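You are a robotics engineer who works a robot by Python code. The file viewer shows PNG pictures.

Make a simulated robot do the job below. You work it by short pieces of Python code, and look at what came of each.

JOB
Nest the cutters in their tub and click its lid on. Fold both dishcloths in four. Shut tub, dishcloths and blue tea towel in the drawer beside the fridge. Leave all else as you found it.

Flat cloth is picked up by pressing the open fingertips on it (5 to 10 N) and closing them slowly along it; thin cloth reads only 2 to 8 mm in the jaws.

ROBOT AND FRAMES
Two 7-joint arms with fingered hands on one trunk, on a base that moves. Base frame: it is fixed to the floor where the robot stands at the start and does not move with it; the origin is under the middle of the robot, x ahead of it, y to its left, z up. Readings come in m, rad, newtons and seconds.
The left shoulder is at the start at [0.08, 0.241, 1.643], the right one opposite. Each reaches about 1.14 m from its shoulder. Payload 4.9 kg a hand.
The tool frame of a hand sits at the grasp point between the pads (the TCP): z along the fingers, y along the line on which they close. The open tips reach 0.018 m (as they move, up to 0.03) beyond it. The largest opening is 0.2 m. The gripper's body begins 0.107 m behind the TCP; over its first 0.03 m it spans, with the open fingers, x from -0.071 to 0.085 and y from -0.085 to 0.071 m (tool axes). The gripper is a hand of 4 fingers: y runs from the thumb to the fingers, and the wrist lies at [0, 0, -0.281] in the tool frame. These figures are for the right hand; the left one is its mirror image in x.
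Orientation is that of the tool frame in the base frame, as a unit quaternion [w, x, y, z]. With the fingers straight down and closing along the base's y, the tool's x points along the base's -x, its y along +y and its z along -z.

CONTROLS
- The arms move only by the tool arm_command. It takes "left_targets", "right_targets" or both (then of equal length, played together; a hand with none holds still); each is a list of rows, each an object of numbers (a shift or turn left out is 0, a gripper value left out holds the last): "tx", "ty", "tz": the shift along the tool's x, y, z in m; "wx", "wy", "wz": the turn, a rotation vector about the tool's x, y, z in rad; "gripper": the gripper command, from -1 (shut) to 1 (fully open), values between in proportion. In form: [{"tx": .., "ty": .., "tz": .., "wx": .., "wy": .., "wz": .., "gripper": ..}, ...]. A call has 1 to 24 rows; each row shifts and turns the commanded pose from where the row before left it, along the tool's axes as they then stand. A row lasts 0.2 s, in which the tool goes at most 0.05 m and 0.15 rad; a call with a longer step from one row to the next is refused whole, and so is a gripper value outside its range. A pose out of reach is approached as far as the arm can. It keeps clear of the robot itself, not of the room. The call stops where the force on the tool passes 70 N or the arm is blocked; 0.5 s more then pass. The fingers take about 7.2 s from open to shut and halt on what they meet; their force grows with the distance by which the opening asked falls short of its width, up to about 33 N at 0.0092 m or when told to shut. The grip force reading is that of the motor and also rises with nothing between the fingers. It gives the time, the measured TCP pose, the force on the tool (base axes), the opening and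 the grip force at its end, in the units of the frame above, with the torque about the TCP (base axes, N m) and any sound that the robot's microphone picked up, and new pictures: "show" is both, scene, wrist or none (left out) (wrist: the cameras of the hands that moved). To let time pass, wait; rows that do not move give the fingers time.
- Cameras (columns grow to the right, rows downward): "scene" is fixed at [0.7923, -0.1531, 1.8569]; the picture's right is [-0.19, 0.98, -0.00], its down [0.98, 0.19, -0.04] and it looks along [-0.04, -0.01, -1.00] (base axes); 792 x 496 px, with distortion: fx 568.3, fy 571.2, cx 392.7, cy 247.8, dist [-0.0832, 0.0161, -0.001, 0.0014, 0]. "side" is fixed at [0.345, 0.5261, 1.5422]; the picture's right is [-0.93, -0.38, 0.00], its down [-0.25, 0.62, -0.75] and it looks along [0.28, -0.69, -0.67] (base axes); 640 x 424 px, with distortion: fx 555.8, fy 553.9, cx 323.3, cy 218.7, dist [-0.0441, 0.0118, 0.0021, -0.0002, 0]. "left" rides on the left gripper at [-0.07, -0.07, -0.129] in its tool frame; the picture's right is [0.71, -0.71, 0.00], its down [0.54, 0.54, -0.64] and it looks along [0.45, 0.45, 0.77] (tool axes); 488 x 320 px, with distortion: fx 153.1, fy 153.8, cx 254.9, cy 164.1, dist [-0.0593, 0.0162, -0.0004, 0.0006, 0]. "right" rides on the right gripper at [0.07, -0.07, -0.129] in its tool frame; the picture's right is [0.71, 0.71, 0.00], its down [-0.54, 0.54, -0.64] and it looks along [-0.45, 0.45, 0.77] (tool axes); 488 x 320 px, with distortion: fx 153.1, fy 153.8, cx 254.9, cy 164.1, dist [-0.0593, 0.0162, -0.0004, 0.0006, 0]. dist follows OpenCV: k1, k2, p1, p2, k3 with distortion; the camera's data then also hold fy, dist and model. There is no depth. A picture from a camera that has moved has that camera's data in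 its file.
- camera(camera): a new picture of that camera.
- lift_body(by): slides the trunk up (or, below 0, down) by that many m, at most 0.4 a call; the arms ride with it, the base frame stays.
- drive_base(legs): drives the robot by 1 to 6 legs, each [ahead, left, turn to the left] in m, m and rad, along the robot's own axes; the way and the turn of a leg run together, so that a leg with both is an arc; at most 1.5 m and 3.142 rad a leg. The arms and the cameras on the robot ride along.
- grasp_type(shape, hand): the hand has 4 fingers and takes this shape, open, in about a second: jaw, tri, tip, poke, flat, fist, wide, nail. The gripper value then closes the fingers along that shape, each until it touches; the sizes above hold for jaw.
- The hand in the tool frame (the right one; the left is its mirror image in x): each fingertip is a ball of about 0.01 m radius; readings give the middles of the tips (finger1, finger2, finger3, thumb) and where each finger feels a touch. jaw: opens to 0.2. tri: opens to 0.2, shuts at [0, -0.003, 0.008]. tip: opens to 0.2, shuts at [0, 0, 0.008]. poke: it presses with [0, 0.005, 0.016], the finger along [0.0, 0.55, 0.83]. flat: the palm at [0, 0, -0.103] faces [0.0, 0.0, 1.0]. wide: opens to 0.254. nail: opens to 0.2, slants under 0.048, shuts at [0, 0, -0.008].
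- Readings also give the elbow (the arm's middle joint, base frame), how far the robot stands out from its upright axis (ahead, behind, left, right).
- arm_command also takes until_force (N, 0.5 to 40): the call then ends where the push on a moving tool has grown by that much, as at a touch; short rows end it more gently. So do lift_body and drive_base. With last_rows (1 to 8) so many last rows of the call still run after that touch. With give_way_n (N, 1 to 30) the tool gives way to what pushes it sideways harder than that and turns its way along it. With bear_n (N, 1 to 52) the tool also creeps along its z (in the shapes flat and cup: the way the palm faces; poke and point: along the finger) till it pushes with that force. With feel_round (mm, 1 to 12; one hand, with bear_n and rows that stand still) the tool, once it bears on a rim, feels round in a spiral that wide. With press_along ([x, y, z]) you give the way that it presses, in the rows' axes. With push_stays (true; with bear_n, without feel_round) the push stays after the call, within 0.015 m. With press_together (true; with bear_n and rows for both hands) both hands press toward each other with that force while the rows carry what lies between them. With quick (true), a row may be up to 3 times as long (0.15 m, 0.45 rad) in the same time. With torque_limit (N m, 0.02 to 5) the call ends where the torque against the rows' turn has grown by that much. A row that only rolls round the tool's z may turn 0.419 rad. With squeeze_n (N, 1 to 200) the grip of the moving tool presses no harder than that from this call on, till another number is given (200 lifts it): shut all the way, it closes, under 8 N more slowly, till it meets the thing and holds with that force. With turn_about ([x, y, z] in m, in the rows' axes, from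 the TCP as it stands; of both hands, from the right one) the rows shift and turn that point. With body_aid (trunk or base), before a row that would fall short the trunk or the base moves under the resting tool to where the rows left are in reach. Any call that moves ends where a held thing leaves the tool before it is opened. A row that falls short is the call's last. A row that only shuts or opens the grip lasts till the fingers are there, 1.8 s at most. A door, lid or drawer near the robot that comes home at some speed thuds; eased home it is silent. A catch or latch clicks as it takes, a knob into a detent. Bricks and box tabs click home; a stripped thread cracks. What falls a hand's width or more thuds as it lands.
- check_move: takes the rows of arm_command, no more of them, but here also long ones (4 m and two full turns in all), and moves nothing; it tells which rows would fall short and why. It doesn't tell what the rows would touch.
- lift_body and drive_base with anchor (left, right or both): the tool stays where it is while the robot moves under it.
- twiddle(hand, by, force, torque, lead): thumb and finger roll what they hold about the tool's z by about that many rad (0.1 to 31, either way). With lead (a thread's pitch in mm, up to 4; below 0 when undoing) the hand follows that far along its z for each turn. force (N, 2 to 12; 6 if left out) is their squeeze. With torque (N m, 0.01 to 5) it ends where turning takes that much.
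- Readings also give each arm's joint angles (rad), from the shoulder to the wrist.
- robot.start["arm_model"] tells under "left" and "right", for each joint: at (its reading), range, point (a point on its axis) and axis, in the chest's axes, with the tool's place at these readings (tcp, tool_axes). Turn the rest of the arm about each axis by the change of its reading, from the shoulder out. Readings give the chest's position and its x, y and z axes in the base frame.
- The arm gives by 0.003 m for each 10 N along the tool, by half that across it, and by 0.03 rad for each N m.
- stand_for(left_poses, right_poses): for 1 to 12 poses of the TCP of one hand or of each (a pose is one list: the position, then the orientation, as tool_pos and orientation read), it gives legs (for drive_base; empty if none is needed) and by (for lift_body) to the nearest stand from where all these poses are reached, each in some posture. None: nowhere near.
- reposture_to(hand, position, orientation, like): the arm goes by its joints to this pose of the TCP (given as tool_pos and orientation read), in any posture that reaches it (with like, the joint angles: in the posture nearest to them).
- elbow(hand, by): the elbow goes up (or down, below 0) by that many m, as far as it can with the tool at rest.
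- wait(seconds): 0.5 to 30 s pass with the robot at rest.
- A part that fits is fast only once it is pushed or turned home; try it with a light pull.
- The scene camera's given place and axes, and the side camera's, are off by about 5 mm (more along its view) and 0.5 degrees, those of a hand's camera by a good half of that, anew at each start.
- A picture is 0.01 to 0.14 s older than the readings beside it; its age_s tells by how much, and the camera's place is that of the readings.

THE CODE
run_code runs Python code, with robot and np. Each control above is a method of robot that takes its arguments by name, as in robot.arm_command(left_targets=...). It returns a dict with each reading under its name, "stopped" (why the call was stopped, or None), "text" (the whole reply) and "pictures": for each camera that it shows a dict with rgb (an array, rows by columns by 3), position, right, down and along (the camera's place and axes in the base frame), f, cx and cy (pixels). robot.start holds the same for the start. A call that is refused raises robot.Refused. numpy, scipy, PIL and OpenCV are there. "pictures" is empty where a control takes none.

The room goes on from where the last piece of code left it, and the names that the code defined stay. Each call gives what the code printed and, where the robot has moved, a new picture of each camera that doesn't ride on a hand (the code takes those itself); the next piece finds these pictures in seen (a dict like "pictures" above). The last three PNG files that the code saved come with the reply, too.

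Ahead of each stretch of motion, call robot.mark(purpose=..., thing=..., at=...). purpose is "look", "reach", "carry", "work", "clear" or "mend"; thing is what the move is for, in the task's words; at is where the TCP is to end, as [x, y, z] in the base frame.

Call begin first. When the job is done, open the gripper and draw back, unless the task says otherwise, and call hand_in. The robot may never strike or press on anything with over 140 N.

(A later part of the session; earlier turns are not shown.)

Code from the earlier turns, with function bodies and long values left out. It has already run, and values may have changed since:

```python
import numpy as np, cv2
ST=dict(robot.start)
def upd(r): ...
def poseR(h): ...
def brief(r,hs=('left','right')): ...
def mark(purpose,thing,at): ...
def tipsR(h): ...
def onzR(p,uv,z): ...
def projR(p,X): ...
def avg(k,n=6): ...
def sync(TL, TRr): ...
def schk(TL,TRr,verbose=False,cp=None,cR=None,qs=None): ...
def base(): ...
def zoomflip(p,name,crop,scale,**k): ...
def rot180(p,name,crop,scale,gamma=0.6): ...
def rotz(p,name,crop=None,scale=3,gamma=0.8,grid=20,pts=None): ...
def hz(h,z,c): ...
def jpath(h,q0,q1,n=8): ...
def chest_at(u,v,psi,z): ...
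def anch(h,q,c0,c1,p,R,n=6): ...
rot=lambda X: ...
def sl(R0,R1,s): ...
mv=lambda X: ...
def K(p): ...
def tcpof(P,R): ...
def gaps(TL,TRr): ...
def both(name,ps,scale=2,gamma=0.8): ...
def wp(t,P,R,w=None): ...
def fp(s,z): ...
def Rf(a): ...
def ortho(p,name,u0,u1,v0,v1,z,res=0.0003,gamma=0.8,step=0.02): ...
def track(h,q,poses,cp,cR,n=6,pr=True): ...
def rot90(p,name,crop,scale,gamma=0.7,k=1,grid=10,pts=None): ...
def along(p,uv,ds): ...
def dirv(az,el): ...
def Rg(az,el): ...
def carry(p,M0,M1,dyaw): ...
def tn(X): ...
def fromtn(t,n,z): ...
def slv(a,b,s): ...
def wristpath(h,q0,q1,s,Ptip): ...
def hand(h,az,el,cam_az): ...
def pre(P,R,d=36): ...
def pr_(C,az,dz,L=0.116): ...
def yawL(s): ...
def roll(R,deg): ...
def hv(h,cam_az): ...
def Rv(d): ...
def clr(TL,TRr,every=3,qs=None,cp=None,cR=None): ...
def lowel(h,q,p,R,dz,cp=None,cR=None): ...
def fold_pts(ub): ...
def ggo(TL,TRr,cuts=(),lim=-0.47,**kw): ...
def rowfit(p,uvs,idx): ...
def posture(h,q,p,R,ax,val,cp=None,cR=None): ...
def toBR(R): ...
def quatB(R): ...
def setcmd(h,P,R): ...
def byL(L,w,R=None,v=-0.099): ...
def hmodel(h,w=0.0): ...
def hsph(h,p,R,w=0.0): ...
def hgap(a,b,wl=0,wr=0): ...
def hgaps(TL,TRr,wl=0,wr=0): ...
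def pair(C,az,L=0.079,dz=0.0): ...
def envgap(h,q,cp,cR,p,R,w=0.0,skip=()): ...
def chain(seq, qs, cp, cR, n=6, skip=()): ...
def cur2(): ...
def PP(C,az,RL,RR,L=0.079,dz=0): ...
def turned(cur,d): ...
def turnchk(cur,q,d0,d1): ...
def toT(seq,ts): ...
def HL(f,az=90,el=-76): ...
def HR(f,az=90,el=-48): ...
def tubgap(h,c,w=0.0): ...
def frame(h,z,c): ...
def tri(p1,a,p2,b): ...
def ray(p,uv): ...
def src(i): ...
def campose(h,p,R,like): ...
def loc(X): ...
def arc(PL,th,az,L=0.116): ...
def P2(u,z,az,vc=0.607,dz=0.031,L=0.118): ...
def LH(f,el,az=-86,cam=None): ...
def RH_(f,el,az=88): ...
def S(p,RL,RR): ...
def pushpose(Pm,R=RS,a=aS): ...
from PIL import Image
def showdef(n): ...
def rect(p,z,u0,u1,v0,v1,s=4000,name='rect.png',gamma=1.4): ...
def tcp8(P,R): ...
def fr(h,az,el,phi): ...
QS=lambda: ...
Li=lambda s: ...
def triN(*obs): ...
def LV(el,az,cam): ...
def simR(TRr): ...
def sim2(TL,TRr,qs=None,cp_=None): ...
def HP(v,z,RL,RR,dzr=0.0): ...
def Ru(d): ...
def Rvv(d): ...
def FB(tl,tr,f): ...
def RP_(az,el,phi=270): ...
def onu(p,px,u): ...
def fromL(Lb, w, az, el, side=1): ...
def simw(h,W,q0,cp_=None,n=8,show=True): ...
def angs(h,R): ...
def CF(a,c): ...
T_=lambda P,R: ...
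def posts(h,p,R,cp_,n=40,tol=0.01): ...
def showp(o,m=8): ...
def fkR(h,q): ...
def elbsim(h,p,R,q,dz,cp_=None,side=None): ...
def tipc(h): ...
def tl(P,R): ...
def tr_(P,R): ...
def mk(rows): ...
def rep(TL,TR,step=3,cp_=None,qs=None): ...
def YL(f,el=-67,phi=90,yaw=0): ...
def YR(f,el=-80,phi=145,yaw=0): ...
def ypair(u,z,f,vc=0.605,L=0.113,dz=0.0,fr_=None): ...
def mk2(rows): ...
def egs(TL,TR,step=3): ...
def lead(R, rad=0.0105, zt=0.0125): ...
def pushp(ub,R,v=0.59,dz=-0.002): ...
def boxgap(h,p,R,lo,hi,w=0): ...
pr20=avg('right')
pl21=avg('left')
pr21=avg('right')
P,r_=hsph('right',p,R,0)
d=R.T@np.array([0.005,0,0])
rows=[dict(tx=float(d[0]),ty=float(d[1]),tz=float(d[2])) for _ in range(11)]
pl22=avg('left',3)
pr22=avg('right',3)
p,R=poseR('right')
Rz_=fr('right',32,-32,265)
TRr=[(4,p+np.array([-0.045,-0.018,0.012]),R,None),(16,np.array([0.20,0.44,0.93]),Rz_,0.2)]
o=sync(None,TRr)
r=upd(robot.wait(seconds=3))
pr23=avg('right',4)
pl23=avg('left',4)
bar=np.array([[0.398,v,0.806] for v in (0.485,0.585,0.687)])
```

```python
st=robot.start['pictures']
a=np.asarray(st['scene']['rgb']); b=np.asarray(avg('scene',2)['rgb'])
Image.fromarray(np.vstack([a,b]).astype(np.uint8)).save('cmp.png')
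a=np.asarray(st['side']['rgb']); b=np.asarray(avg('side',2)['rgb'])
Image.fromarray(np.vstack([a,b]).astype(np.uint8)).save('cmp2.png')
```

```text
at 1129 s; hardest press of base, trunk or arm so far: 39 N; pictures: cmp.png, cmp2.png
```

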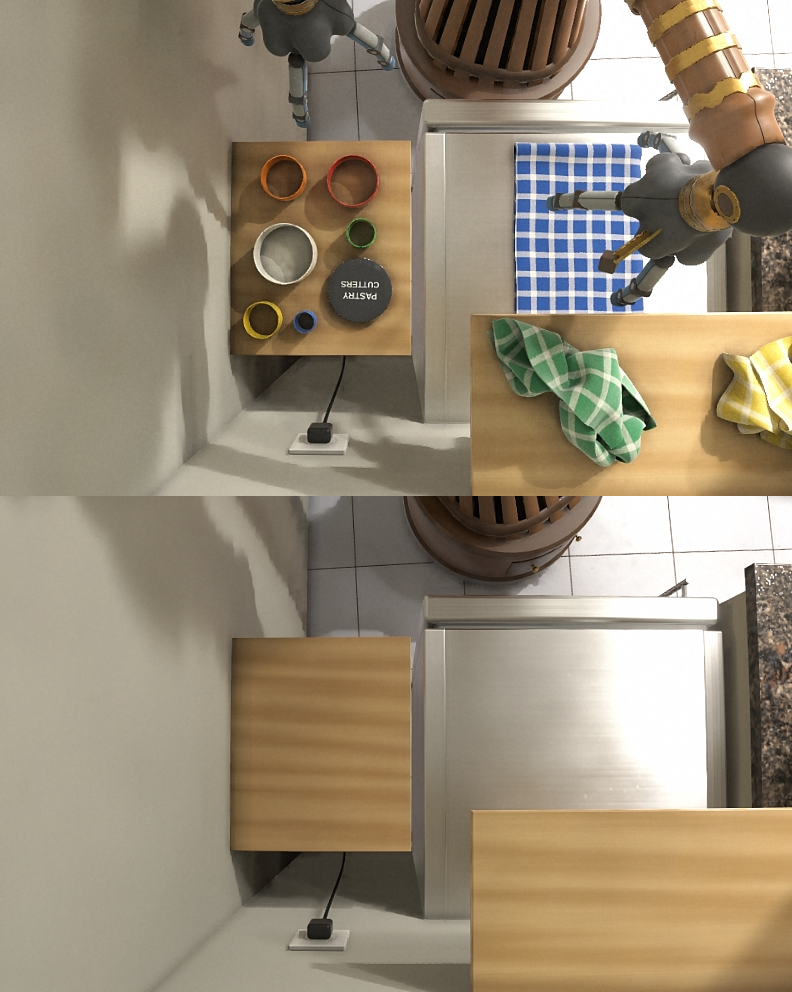

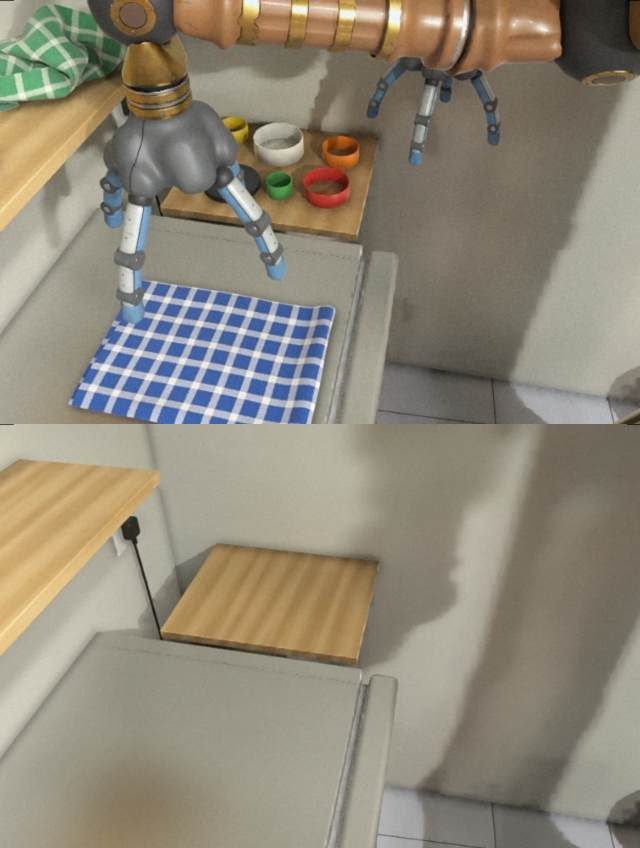

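Request:
hand_in()

```text
Handed in.
```

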